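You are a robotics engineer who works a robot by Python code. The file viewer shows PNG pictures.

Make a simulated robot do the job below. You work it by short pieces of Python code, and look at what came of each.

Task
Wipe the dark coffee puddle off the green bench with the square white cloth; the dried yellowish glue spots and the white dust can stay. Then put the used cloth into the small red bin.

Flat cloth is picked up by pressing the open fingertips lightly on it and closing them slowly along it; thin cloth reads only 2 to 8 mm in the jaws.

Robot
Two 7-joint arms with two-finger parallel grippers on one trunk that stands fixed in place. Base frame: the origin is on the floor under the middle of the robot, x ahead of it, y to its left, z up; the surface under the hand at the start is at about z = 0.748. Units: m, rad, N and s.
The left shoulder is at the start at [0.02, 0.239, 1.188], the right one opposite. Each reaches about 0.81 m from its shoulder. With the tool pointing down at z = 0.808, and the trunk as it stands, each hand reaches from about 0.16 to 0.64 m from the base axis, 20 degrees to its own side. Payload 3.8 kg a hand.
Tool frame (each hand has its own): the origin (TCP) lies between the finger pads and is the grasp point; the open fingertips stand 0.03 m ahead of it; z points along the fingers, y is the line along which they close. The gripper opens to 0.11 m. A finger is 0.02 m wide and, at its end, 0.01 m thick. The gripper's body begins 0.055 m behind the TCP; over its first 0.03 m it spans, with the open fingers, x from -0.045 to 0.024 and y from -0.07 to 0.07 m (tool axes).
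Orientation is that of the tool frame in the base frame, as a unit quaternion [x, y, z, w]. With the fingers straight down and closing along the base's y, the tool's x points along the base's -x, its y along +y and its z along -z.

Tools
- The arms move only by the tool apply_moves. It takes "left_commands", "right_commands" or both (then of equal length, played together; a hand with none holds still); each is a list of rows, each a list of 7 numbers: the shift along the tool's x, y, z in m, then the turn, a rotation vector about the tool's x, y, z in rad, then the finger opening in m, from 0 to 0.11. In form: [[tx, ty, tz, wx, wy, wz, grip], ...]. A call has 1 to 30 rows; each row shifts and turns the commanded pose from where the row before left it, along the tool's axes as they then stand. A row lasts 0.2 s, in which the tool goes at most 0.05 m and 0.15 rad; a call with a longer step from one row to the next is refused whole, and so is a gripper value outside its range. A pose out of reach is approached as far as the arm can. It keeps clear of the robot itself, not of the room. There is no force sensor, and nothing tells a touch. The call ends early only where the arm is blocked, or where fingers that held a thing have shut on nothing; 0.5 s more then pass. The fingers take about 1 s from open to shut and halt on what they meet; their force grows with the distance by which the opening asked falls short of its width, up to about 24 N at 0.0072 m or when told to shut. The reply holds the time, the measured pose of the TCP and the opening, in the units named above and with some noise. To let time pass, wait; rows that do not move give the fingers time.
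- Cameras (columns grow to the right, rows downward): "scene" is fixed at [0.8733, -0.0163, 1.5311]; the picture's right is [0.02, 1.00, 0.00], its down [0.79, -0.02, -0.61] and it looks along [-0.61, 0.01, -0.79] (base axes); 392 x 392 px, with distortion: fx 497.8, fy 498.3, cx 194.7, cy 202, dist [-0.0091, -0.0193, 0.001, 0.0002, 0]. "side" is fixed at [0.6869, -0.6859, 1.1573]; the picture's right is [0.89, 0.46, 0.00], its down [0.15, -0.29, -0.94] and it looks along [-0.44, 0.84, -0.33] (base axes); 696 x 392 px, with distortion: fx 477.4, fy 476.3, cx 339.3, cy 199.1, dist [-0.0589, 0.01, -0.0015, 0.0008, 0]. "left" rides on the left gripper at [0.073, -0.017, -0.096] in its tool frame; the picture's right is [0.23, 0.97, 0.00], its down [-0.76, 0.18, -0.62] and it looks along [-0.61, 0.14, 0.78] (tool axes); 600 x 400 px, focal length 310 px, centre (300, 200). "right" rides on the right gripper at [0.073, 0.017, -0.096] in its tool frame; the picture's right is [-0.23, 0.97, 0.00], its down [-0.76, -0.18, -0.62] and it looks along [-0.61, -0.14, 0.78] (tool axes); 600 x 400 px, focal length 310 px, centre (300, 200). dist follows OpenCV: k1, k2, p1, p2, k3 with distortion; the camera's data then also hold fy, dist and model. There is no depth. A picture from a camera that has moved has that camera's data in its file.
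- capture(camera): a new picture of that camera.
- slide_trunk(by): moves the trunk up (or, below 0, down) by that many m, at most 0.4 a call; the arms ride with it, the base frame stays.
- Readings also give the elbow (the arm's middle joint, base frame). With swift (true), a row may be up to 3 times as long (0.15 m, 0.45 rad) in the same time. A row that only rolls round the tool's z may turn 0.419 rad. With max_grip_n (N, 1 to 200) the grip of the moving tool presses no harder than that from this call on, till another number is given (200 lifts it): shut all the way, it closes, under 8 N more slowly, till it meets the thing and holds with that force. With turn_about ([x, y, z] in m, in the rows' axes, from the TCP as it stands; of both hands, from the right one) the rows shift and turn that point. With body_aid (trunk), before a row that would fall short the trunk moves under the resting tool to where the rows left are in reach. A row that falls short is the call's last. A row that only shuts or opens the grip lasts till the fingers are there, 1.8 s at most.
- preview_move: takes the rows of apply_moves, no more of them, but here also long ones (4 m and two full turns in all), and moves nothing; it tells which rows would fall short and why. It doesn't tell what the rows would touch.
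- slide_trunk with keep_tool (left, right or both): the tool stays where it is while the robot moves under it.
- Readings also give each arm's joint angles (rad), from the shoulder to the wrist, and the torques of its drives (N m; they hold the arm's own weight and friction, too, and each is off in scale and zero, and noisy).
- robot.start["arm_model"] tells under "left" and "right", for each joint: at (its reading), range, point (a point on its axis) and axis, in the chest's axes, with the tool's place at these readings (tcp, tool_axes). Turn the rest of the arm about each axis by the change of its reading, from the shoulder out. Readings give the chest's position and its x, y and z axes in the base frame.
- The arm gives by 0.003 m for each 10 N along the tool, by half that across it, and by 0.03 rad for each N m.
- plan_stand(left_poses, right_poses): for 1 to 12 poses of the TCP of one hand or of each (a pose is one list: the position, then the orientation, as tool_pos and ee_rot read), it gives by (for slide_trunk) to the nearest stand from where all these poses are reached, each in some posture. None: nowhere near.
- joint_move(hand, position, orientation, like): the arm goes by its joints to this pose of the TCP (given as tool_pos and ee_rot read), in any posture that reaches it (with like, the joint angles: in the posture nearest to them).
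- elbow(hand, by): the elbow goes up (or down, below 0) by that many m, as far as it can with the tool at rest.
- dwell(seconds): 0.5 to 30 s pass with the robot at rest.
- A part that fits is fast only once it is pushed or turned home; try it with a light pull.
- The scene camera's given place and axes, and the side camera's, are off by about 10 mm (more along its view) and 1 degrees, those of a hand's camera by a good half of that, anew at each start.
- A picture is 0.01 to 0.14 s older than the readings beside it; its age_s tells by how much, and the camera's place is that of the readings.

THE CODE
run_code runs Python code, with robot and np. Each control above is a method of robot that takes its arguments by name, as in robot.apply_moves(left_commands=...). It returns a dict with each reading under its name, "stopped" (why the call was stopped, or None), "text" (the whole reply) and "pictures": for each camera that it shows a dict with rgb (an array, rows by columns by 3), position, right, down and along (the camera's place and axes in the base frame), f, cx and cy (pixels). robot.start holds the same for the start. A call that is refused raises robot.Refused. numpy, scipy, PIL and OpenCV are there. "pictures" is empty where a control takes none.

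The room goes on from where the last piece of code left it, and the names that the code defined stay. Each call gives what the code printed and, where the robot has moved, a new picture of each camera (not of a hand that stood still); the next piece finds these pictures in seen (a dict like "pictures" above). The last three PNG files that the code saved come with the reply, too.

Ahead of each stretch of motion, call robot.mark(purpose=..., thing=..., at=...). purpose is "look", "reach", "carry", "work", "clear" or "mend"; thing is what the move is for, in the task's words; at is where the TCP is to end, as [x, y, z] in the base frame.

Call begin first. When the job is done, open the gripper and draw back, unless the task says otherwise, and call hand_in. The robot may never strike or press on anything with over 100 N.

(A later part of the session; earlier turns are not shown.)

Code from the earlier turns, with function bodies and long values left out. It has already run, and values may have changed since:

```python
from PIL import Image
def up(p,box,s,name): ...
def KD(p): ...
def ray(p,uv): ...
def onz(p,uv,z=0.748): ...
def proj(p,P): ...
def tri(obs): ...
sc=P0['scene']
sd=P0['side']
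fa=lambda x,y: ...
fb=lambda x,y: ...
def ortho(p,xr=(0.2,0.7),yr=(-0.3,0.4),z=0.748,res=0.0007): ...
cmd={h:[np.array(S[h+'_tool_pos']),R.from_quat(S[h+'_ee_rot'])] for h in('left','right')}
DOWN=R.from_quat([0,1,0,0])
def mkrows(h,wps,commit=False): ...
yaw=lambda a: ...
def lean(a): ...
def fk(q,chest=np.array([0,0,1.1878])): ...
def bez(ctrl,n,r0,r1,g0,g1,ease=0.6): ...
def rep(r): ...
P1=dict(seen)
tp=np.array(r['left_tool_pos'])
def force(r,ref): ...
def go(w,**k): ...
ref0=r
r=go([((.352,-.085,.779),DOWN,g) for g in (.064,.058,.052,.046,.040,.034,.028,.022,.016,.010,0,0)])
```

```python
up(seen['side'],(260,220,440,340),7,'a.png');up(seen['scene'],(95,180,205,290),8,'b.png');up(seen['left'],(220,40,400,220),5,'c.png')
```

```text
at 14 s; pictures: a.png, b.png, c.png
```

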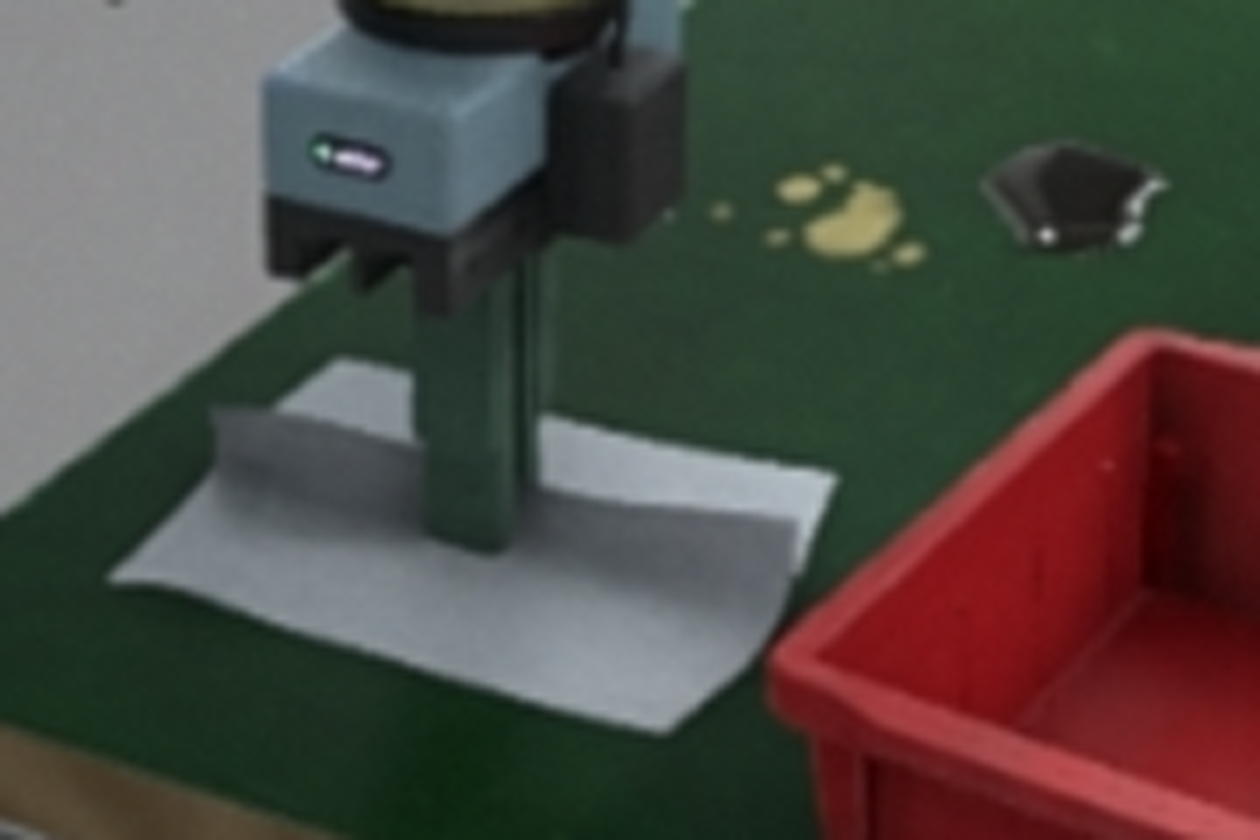

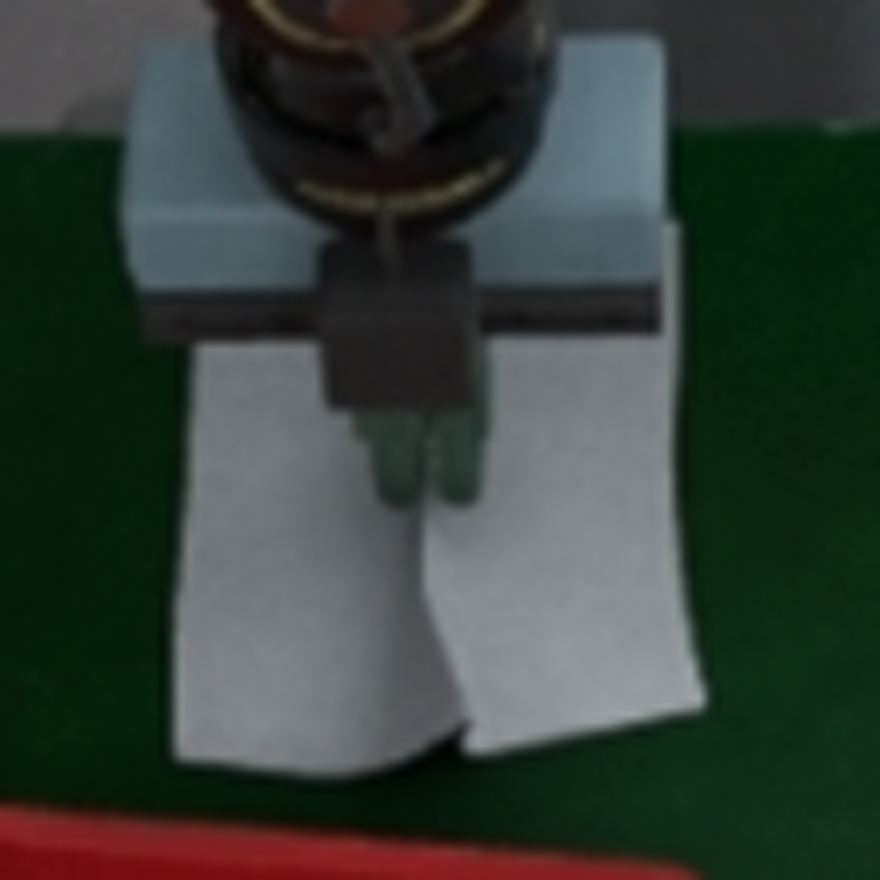

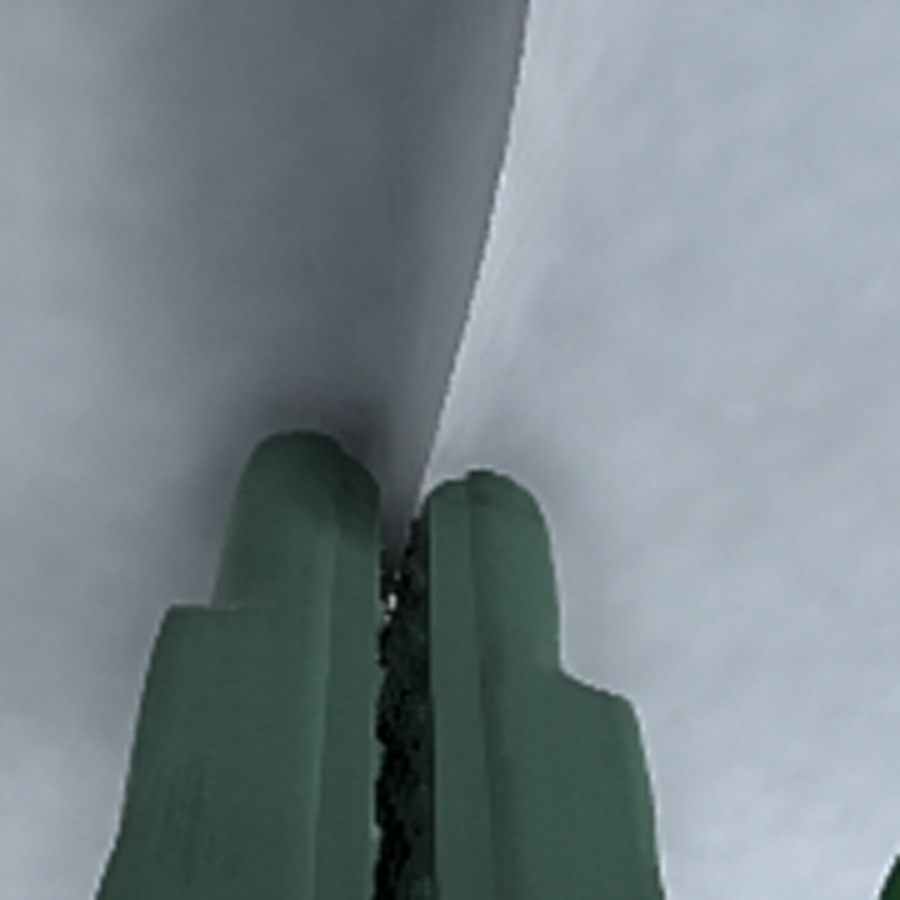

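```python
robot.mark(purpose='carry',thing='square white cloth',at=[.41,.10,.779])
r=go(bez([cmd['left'][0],(.352,-.085,.84),(.36,-.02,.85),(.405,.085,.835)],9,DOWN,DOWN,0,0))
up(seen['side'],(290,180,470,320),7,'a.png');up(seen['scene'],(180,190,330,320),7,'b.png')
```

```text
t 16.0 stop None cmd [0.405 0.085 0.835] pos [0.4054, 0.0859, 0.8356] [-0.001, 1.0, -0.001, 0.0] g 0.002 
  q [1.244, 0.476, -1.665, 1.745, 1.239, -1.386, 1.314] tau [15.19, 0.97, 5.93, 2.19, -0.08, -0.03, 0.05] chest [-0.0003, 0.0006, 1.1873]
at 16 s; pictures: scene, left, side, a.png, b.png
```

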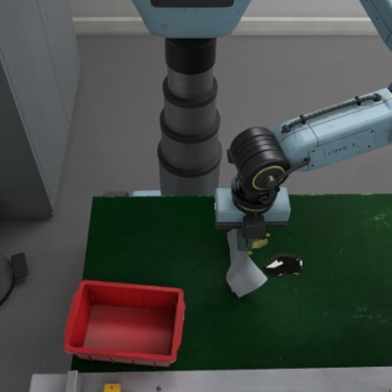

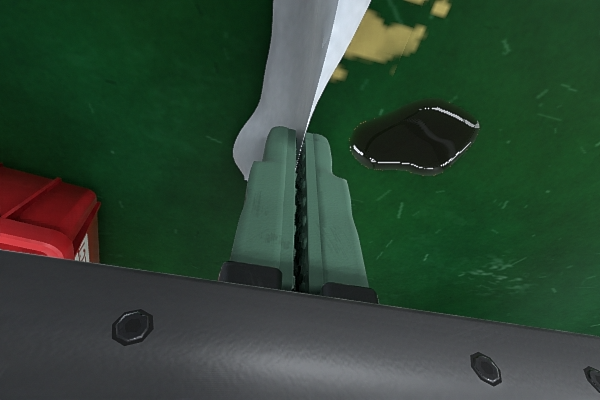

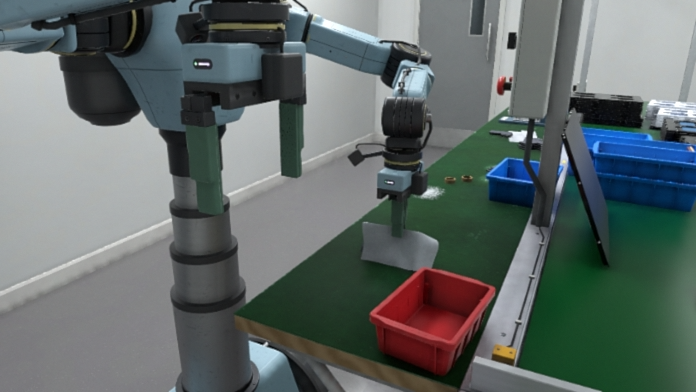

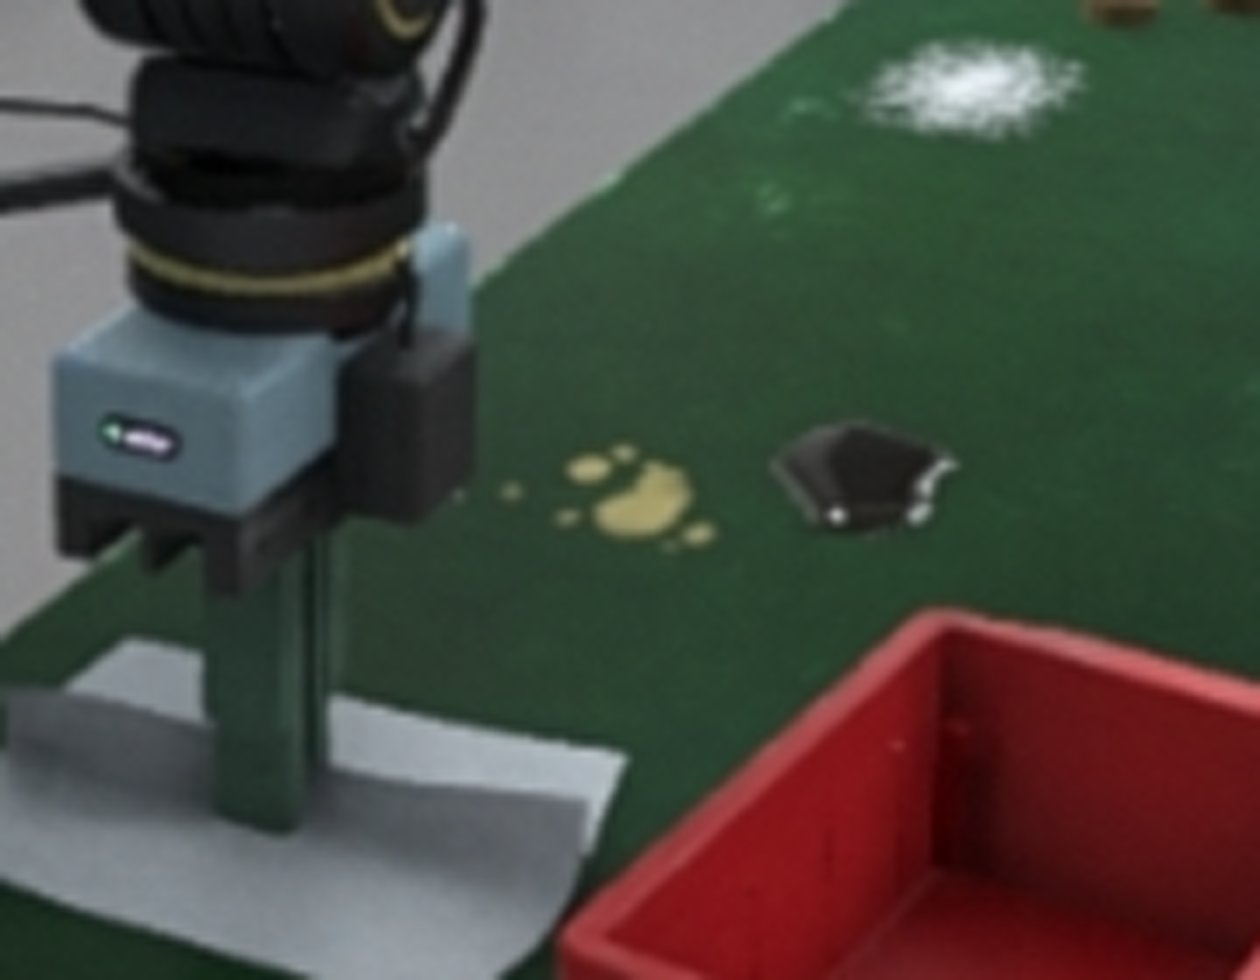

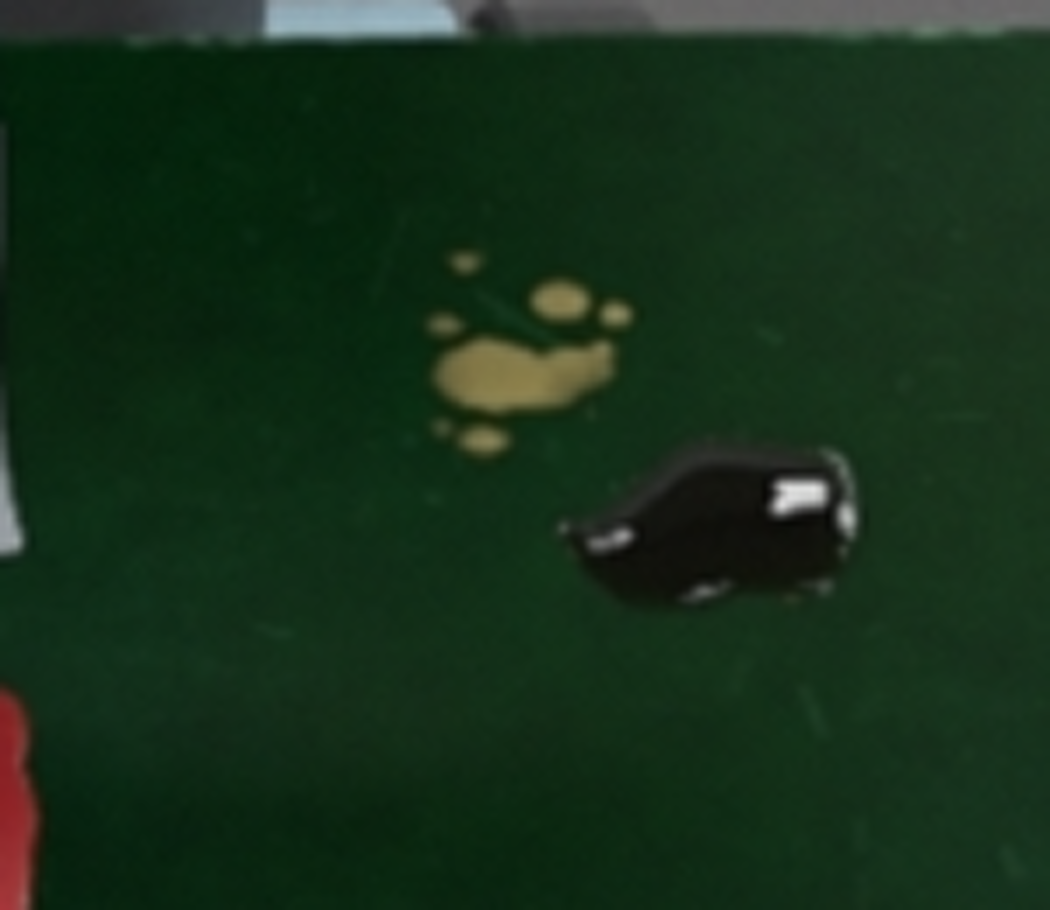

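```python
ref1=r;P2=dict(seen)
up(seen['side'],(320,170,480,300),7,'a.png');up(seen['scene'],(190,190,330,320),7,'b.png')
Image.fromarray(ortho(seen['left'],(0.3,0.52),(0,0.3),z=.756,res=0.0003)).save('c.png')
```

```text
at 16 s; pictures: a.png, b.png, c.png
```

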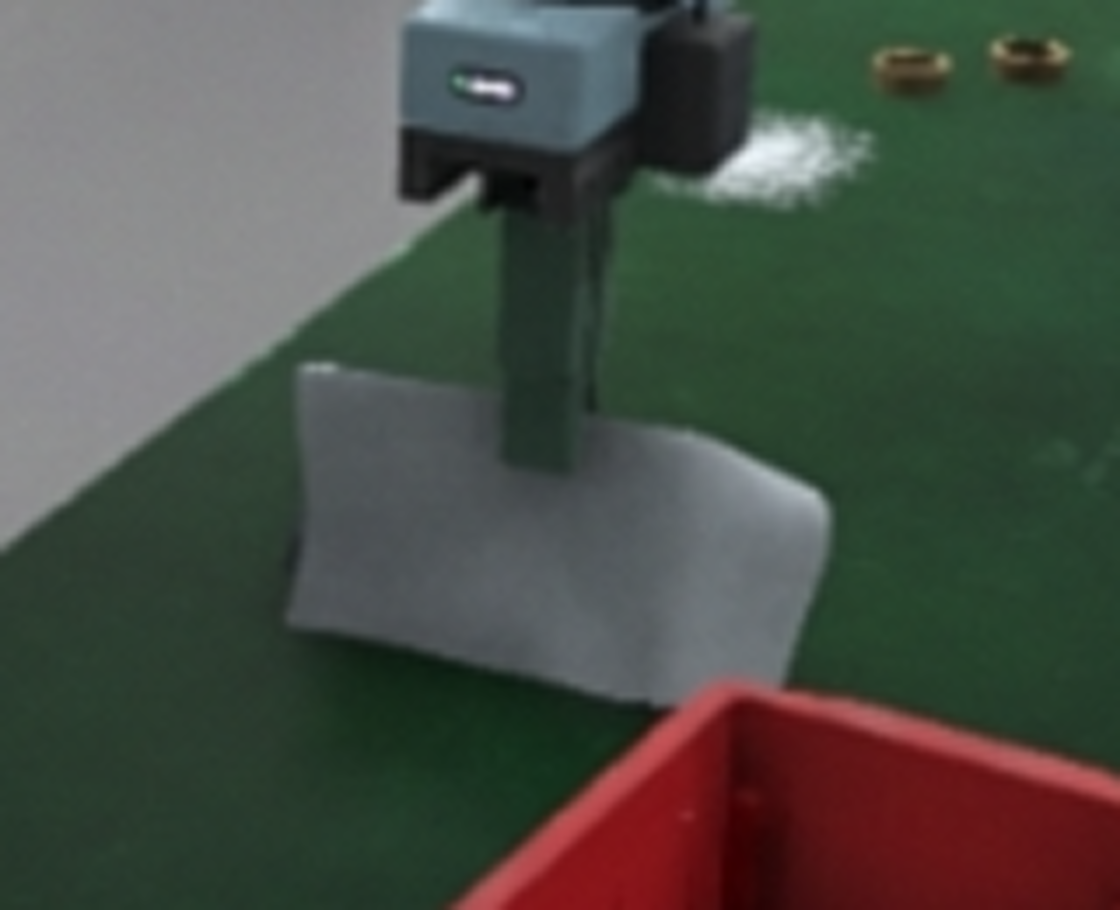

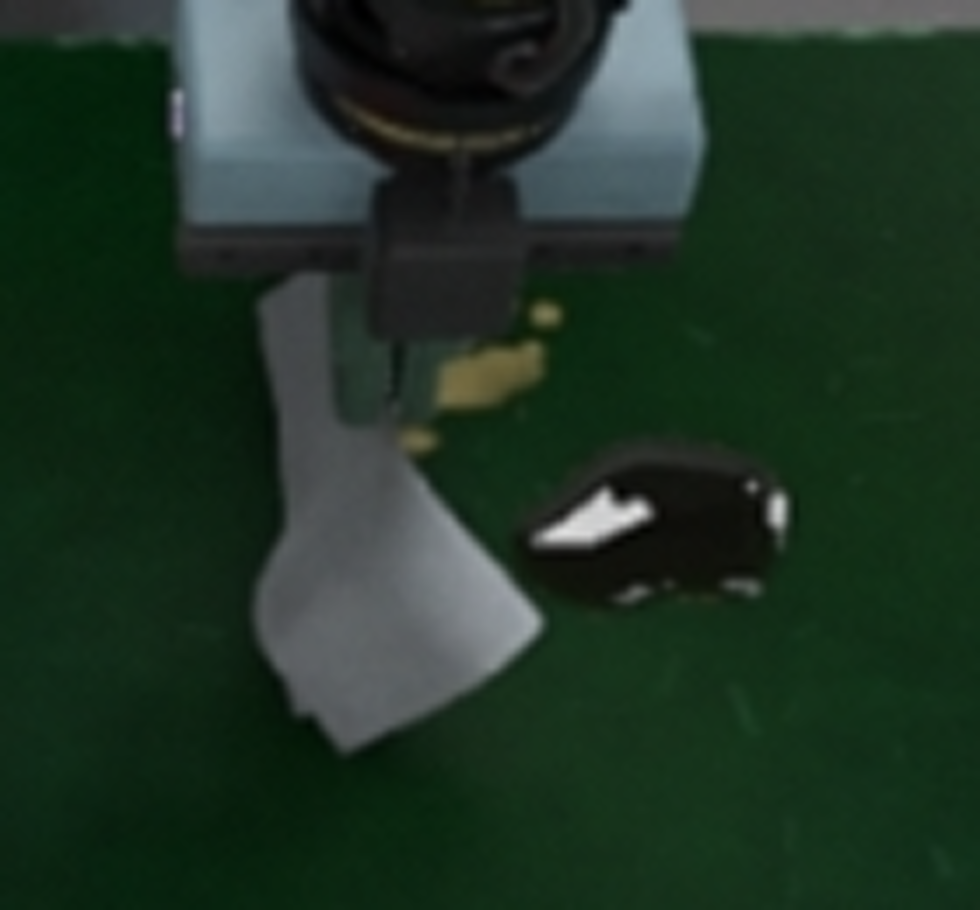

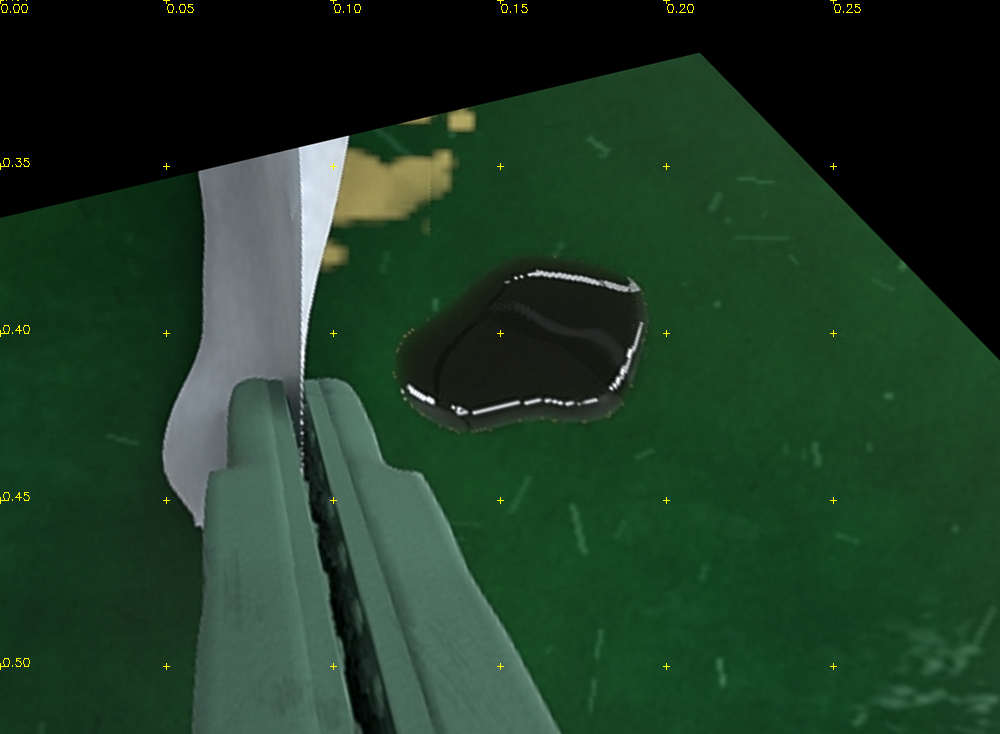

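```python
robot.mark(purpose='work',thing='dark coffee puddle',at=[.41,.112,.781])
r=go(bez([cmd['left'][0],(.408,.097,.81),(.41,.105,.79),(.41,.112,.7805)],7,DOWN,DOWN,0,0,ease=.8))
print(force(r,ref1))
def views(r,sb=(320,170,480,300),cb=(190,190,380,330)):
    p=r['pictures'] if 'side' in r['pictures'] else {k:robot.capture(camera=k)['pictures'][k] for k in('side','scene')}
    up(p['side'],sb,7,'a.png');up(p['scene'],cb,6,'b.png')
views(r)
```

```text
t 17.9 stop None cmd [0.41   0.112  0.7805] pos [0.412, 0.1134, 0.7838] [-0.001, 1.0, -0.003, 0.003] g 0.0025 
  q [1.161, 0.51, -1.695, 1.658, 1.168, -1.285, 1.232] tau [11.74, 2.87, 4.04, 2.02, 0.25, -0.52, -0.08] chest [-0.0005, 0.0005, 1.1873]
[ 3.3061 -3.1916  4.0914]
at 18 s; pictures: scene, left, side, a.png, b.png
```

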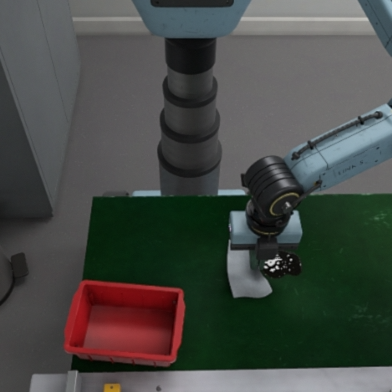

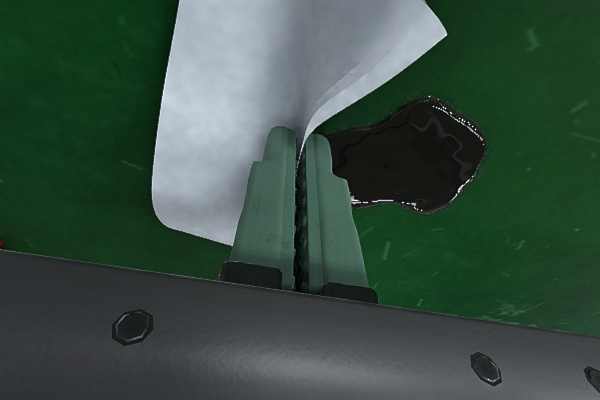

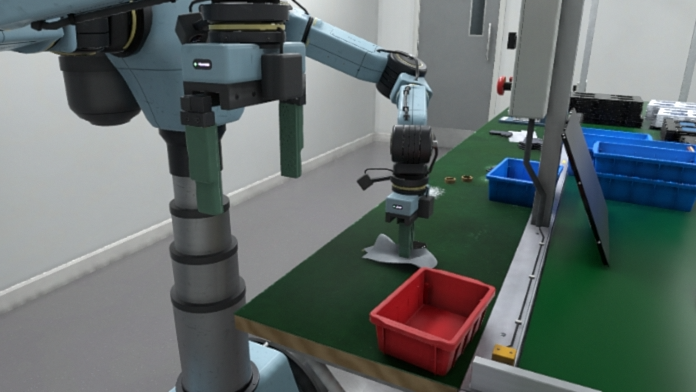

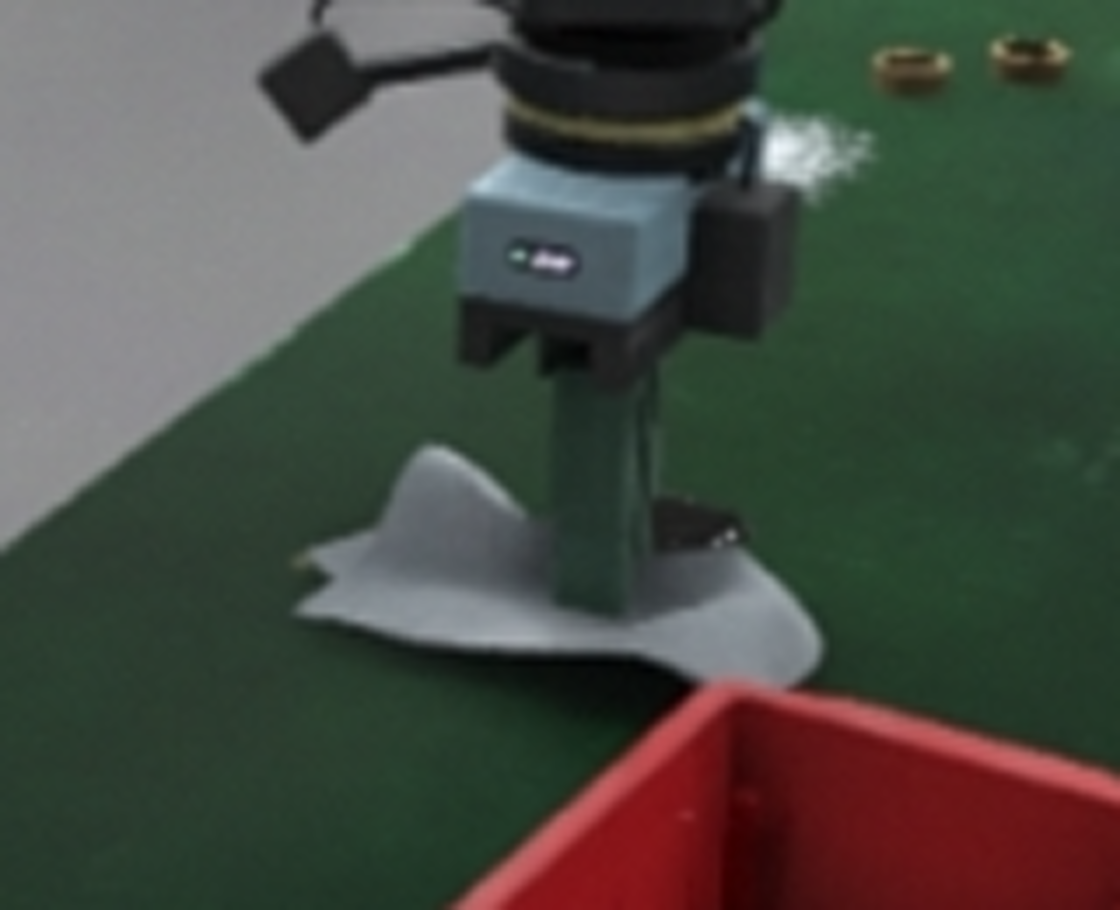

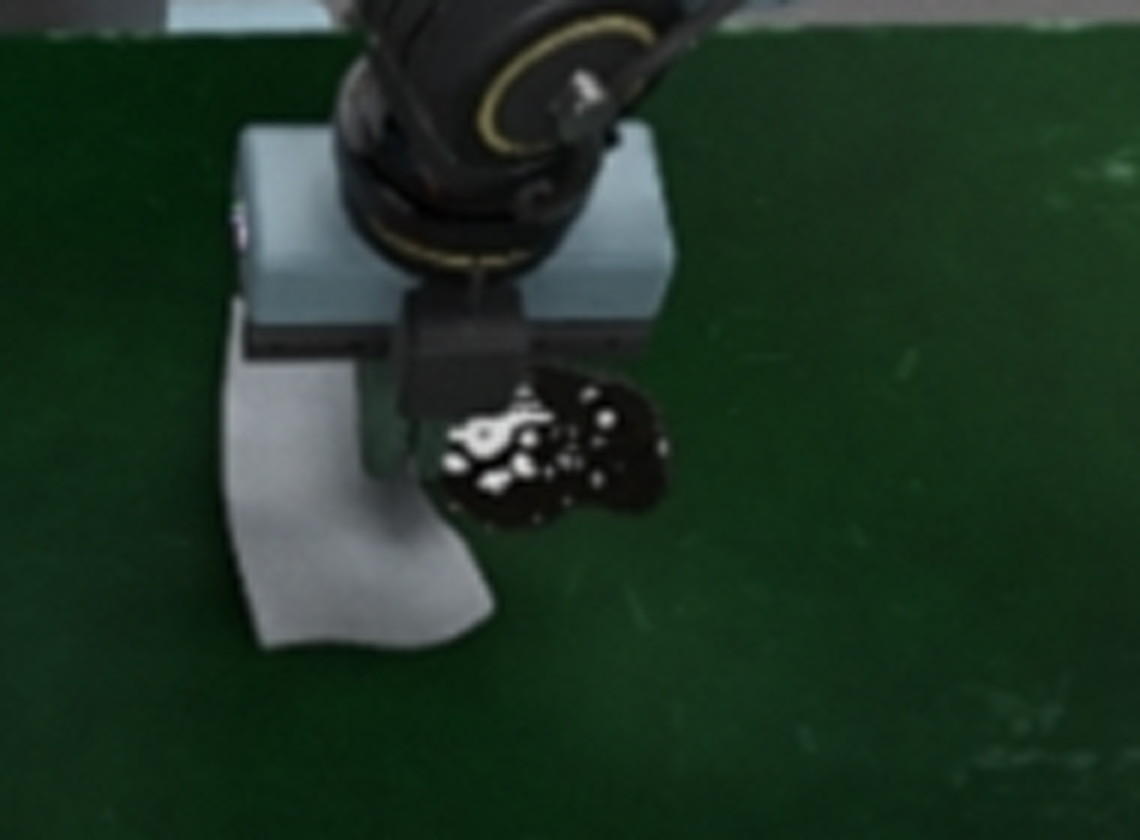

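```python
robot.mark(purpose='work',thing='dark coffee puddle',at=[.41,.172,.7815])
r=go([((.41,y,.7815),DOWN,0) for y in np.linspace(.112,.172,13)[1:]])
print(force(r,ref1));views(r)
```

```text
t 20.7 stop None cmd [0.41   0.172  0.7815] pos [0.4099, 0.1725, 0.7826] [-0.002, 1.0, -0.002, 0.002] g 0.0025 
  q [1.169, 0.67, -1.712, 1.723, 1.183, -1.241, 1.145] tau [12.98, 4.32, 4.72, 1.42, -0.22, -0.57, -0.04] chest [-0.0004, 0.0005, 1.1874]
[ 2.3194 -5.5162  1.5954]
at 21 s; pictures: scene, left, side, a.png, b.png
```

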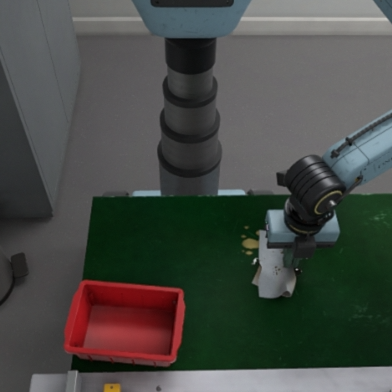

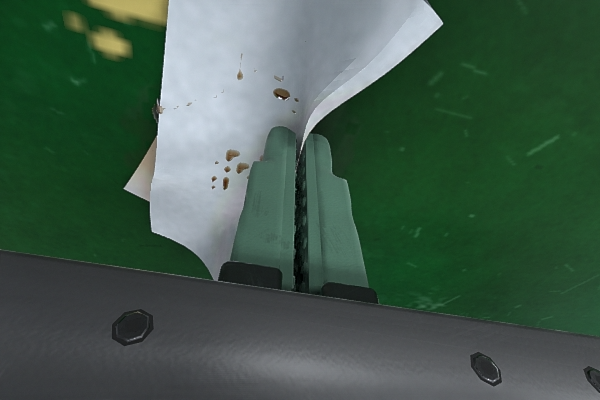

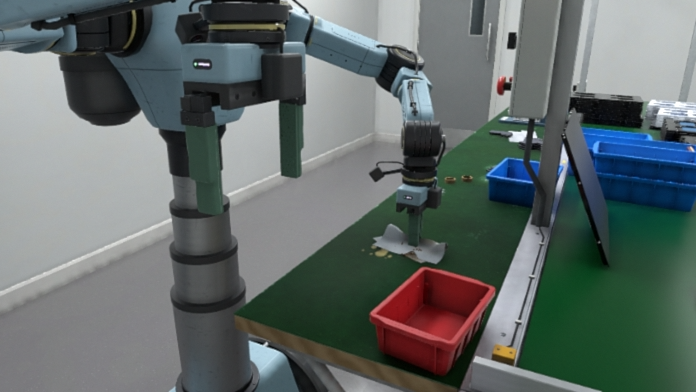

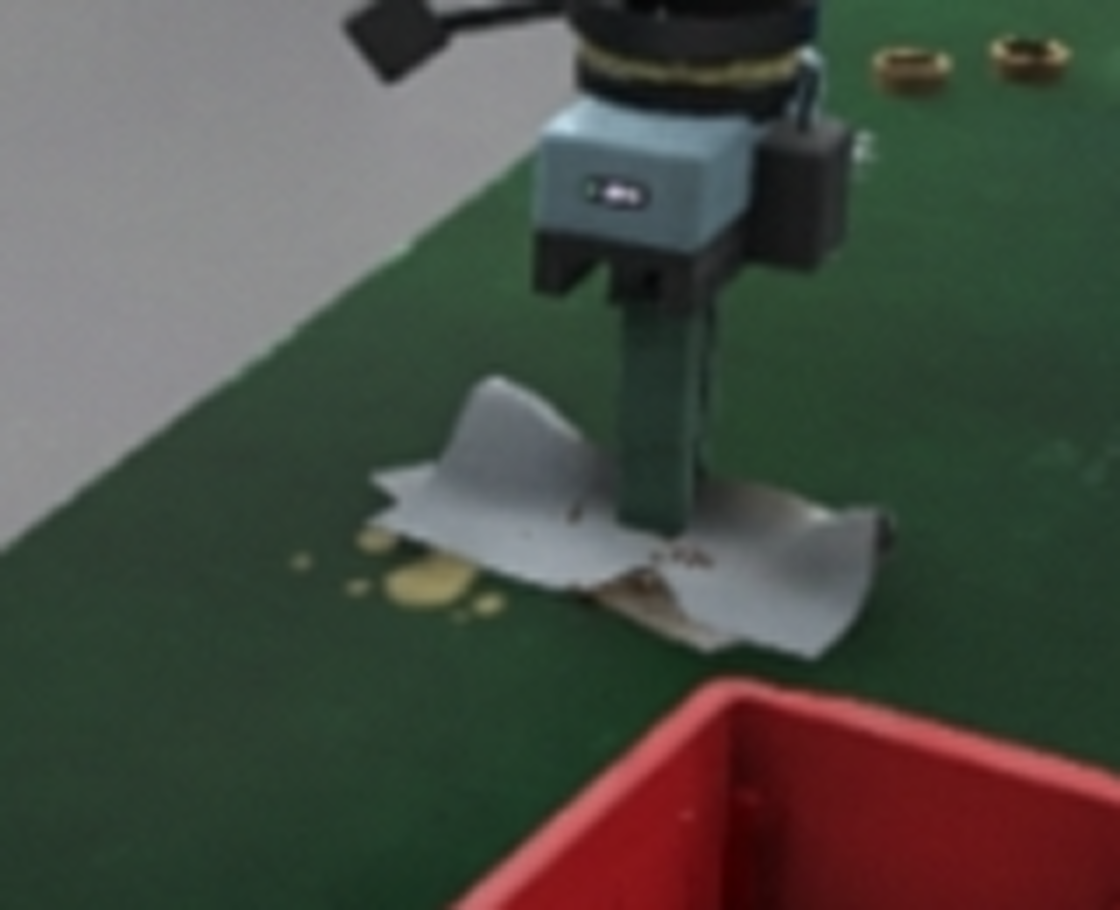

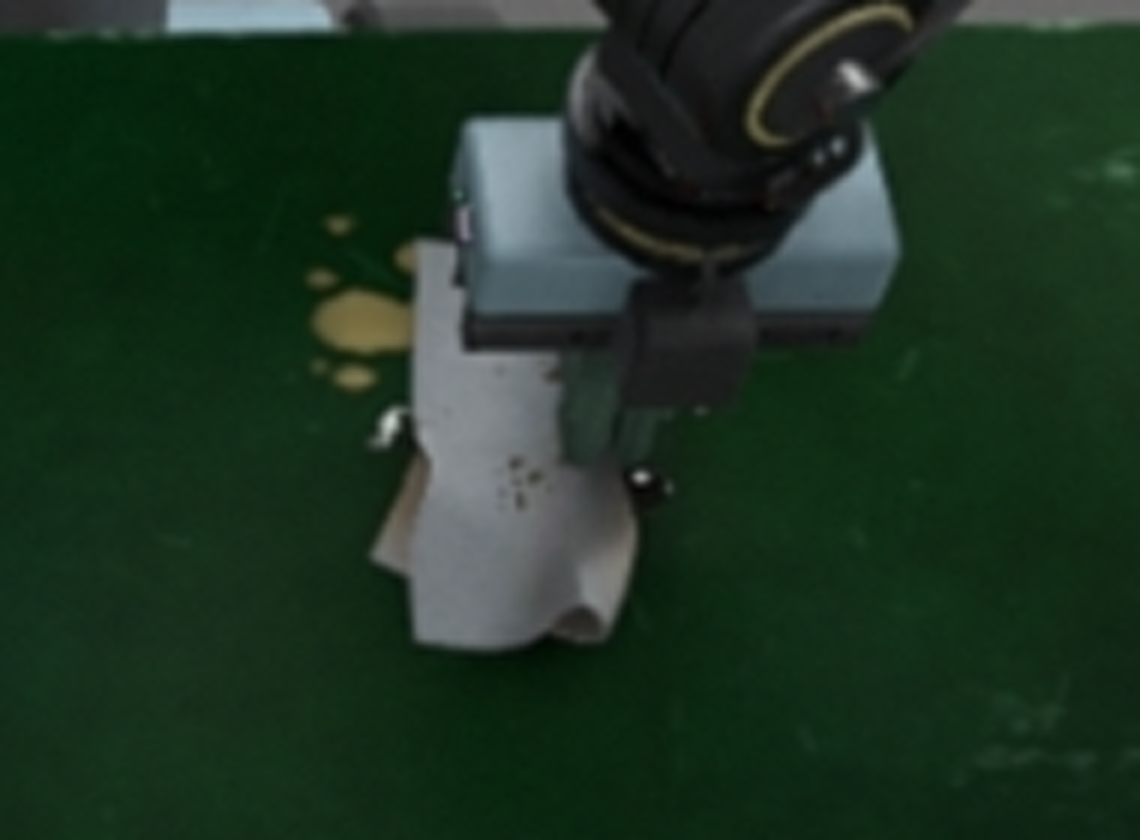

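```python
robot.mark(purpose='work',thing='dark coffee puddle',at=[.41,.25,.781])
r=go([((.41,y,.781),DOWN,0) for y in np.linspace(.172,.25,14)[1:]])
print(force(r,ref1));views(r)
```

```text
t 23.7 stop None cmd [0.41  0.25  0.781] pos [0.4107, 0.2499, 0.7822] [-0.001, 1.0, -0.003, 0.002] g 0.0025 
  q [1.173, 0.848, -1.719, 1.737, 1.218, -1.176, 0.979] tau [12.11, 6.22, 3.94, 0.37, -0.45, -0.72, -0.06] chest [-0.0006, 0.0003, 1.1883]
[ 3.2047 -8.609   2.5142]
at 24 s; pictures: scene, left, side, a.png, b.png
```

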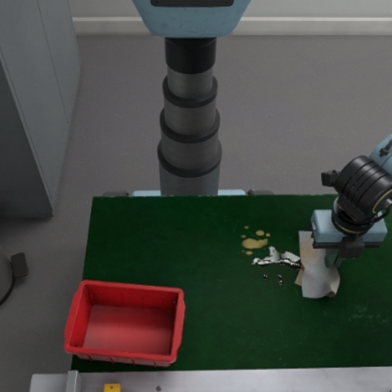

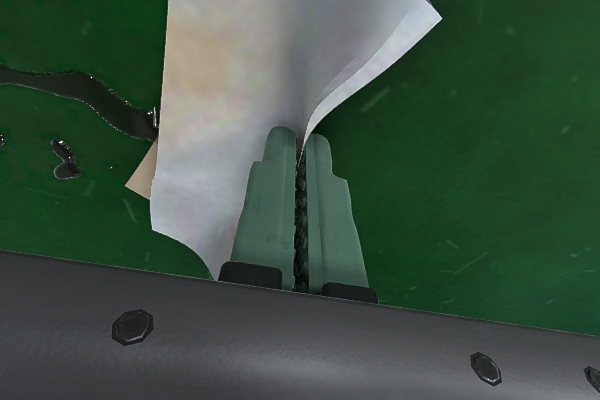

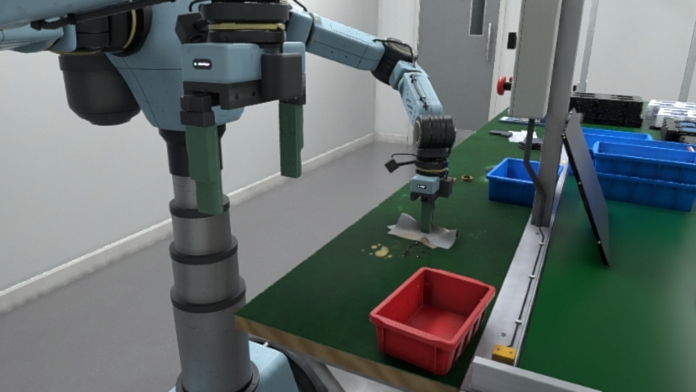

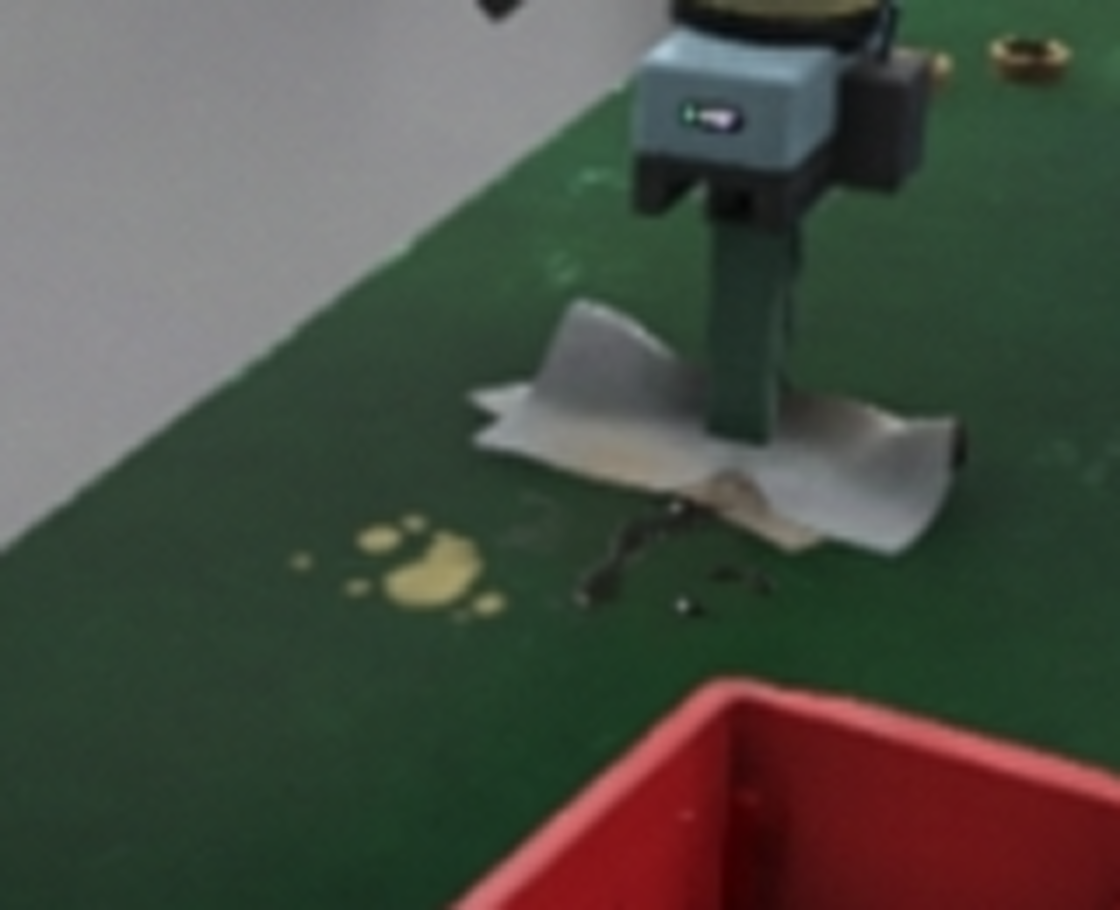

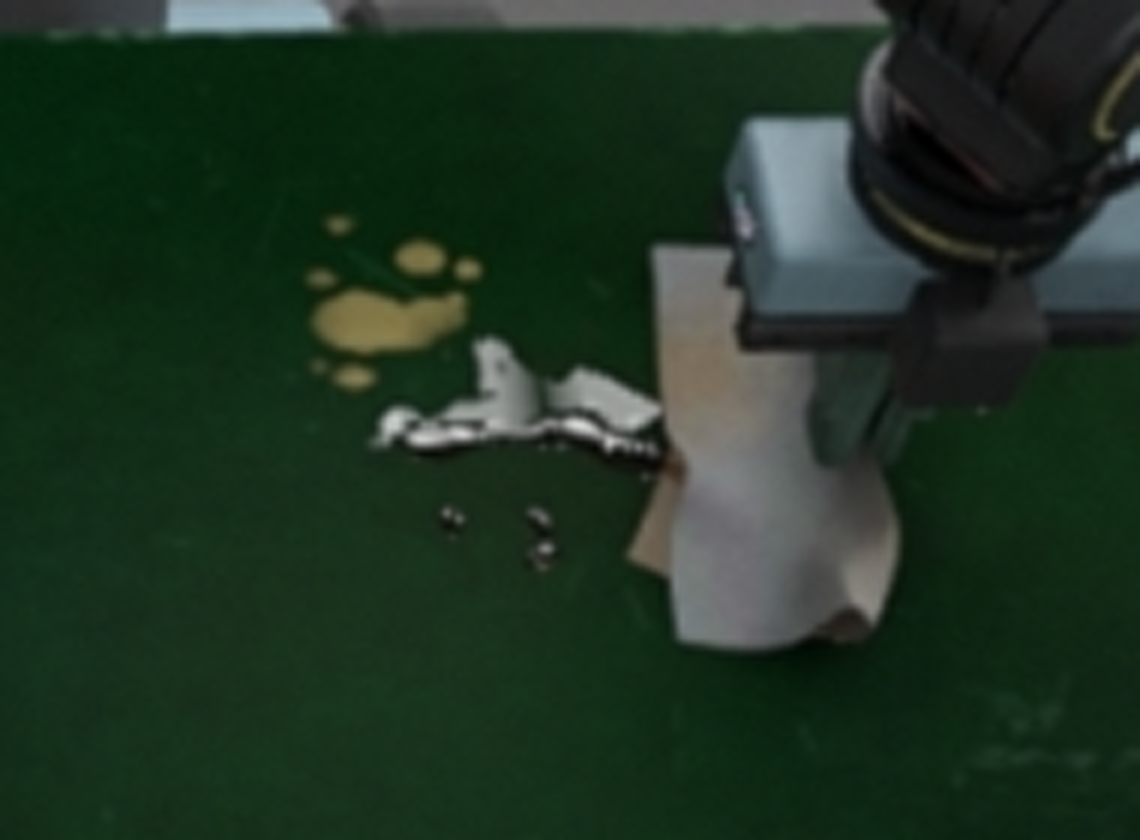

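```python
robot.mark(purpose='work',thing='dark coffee puddle',at=[.425,.27,.848])
r=go(bez([cmd['left'][0],(.415,.27,.79),(.425,.275,.82),(.425,.27,.848)],7,DOWN,DOWN,0,0))
ref2=r;views(r,(340,160,500,290),(202,190,392,330))
```

```text
t 25.4 stop None cmd [0.425 0.27  0.848] pos [0.4253, 0.2697, 0.8478] [-0.002, 1.0, -0.001, 0.001] g 0.0025 
  q [1.274, 0.927, -1.651, 1.798, 1.318, -1.302, 0.916] tau [13.65, 3.39, 5.85, 1.42, 0.07, -0.04, -0.01] chest [-0.0003, 0.0007, 1.1883]
at 26 s; pictures: scene, left, side, a.png, b.png
```

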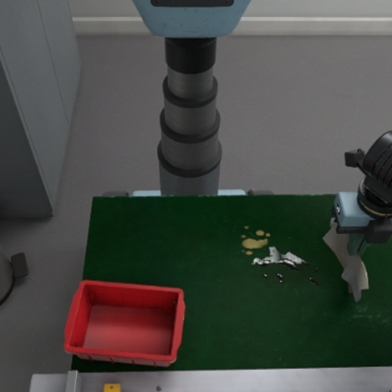

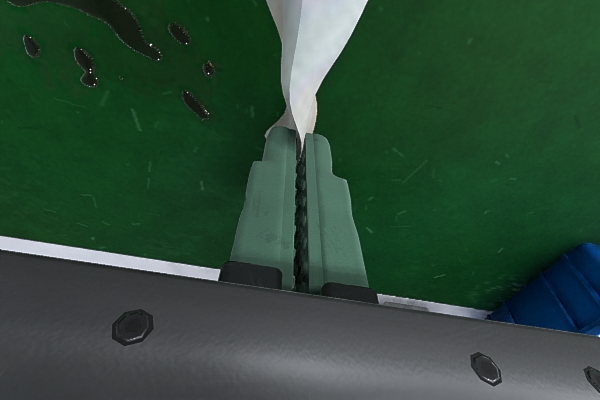

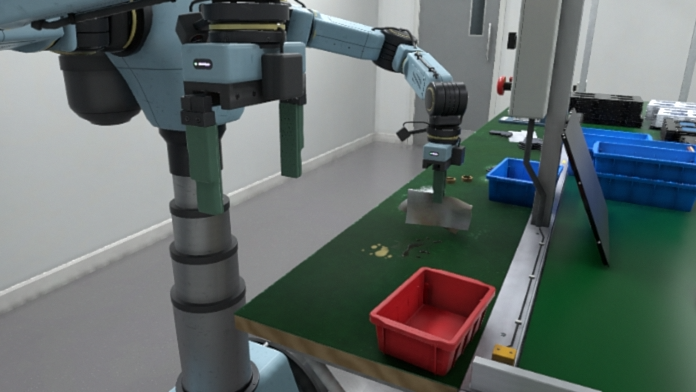

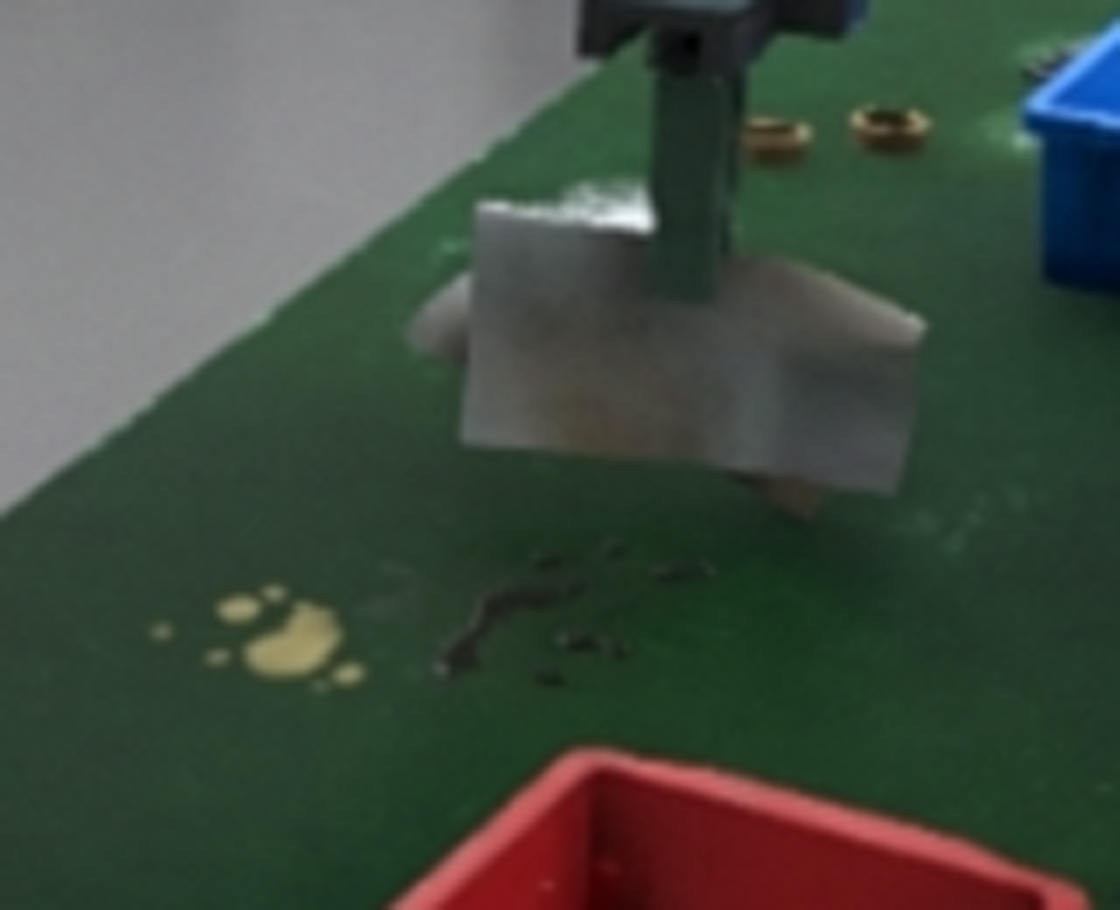

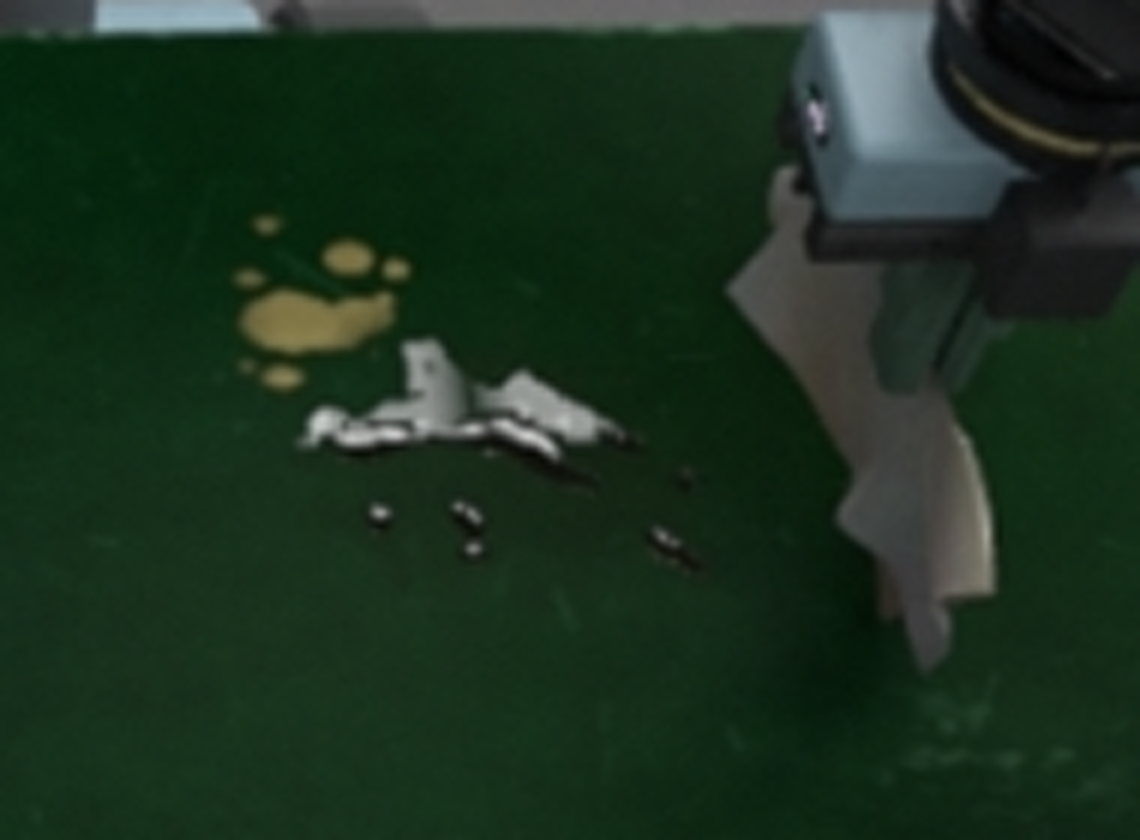

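```python
robot.mark(purpose='work',thing='dark coffee puddle',at=[.425,.205,.7815])
r=go([((.425,y,z),DOWN,0) for y,z in [(.269,.841),(.265,.832),(.257,.822),(.247,.811),(.237,.80),(.228,.79),(.22,.784),(.212,.782),(.205,.7815)]])
print(force(r,ref2));views(r,(340,160,500,290),(202,190,392,330))
```

```text
t 27.9 stop None cmd [0.425  0.205  0.7815] pos [0.4259, 0.2072, 0.7822] [-0.002, 1.0, 0.002, 0.0] g 0.0025 
  q [1.18, 0.721, -1.709, 1.672, 1.216, -1.222, 1.042] tau [13.49, 0.44, 5.4, 2.3, 0.23, 0.71, 0.04] chest [-0.0003, 0.0009, 1.1876]
[-1.263   5.0751  3.0071]
at 28 s; pictures: scene, left, side, a.png, b.png
```

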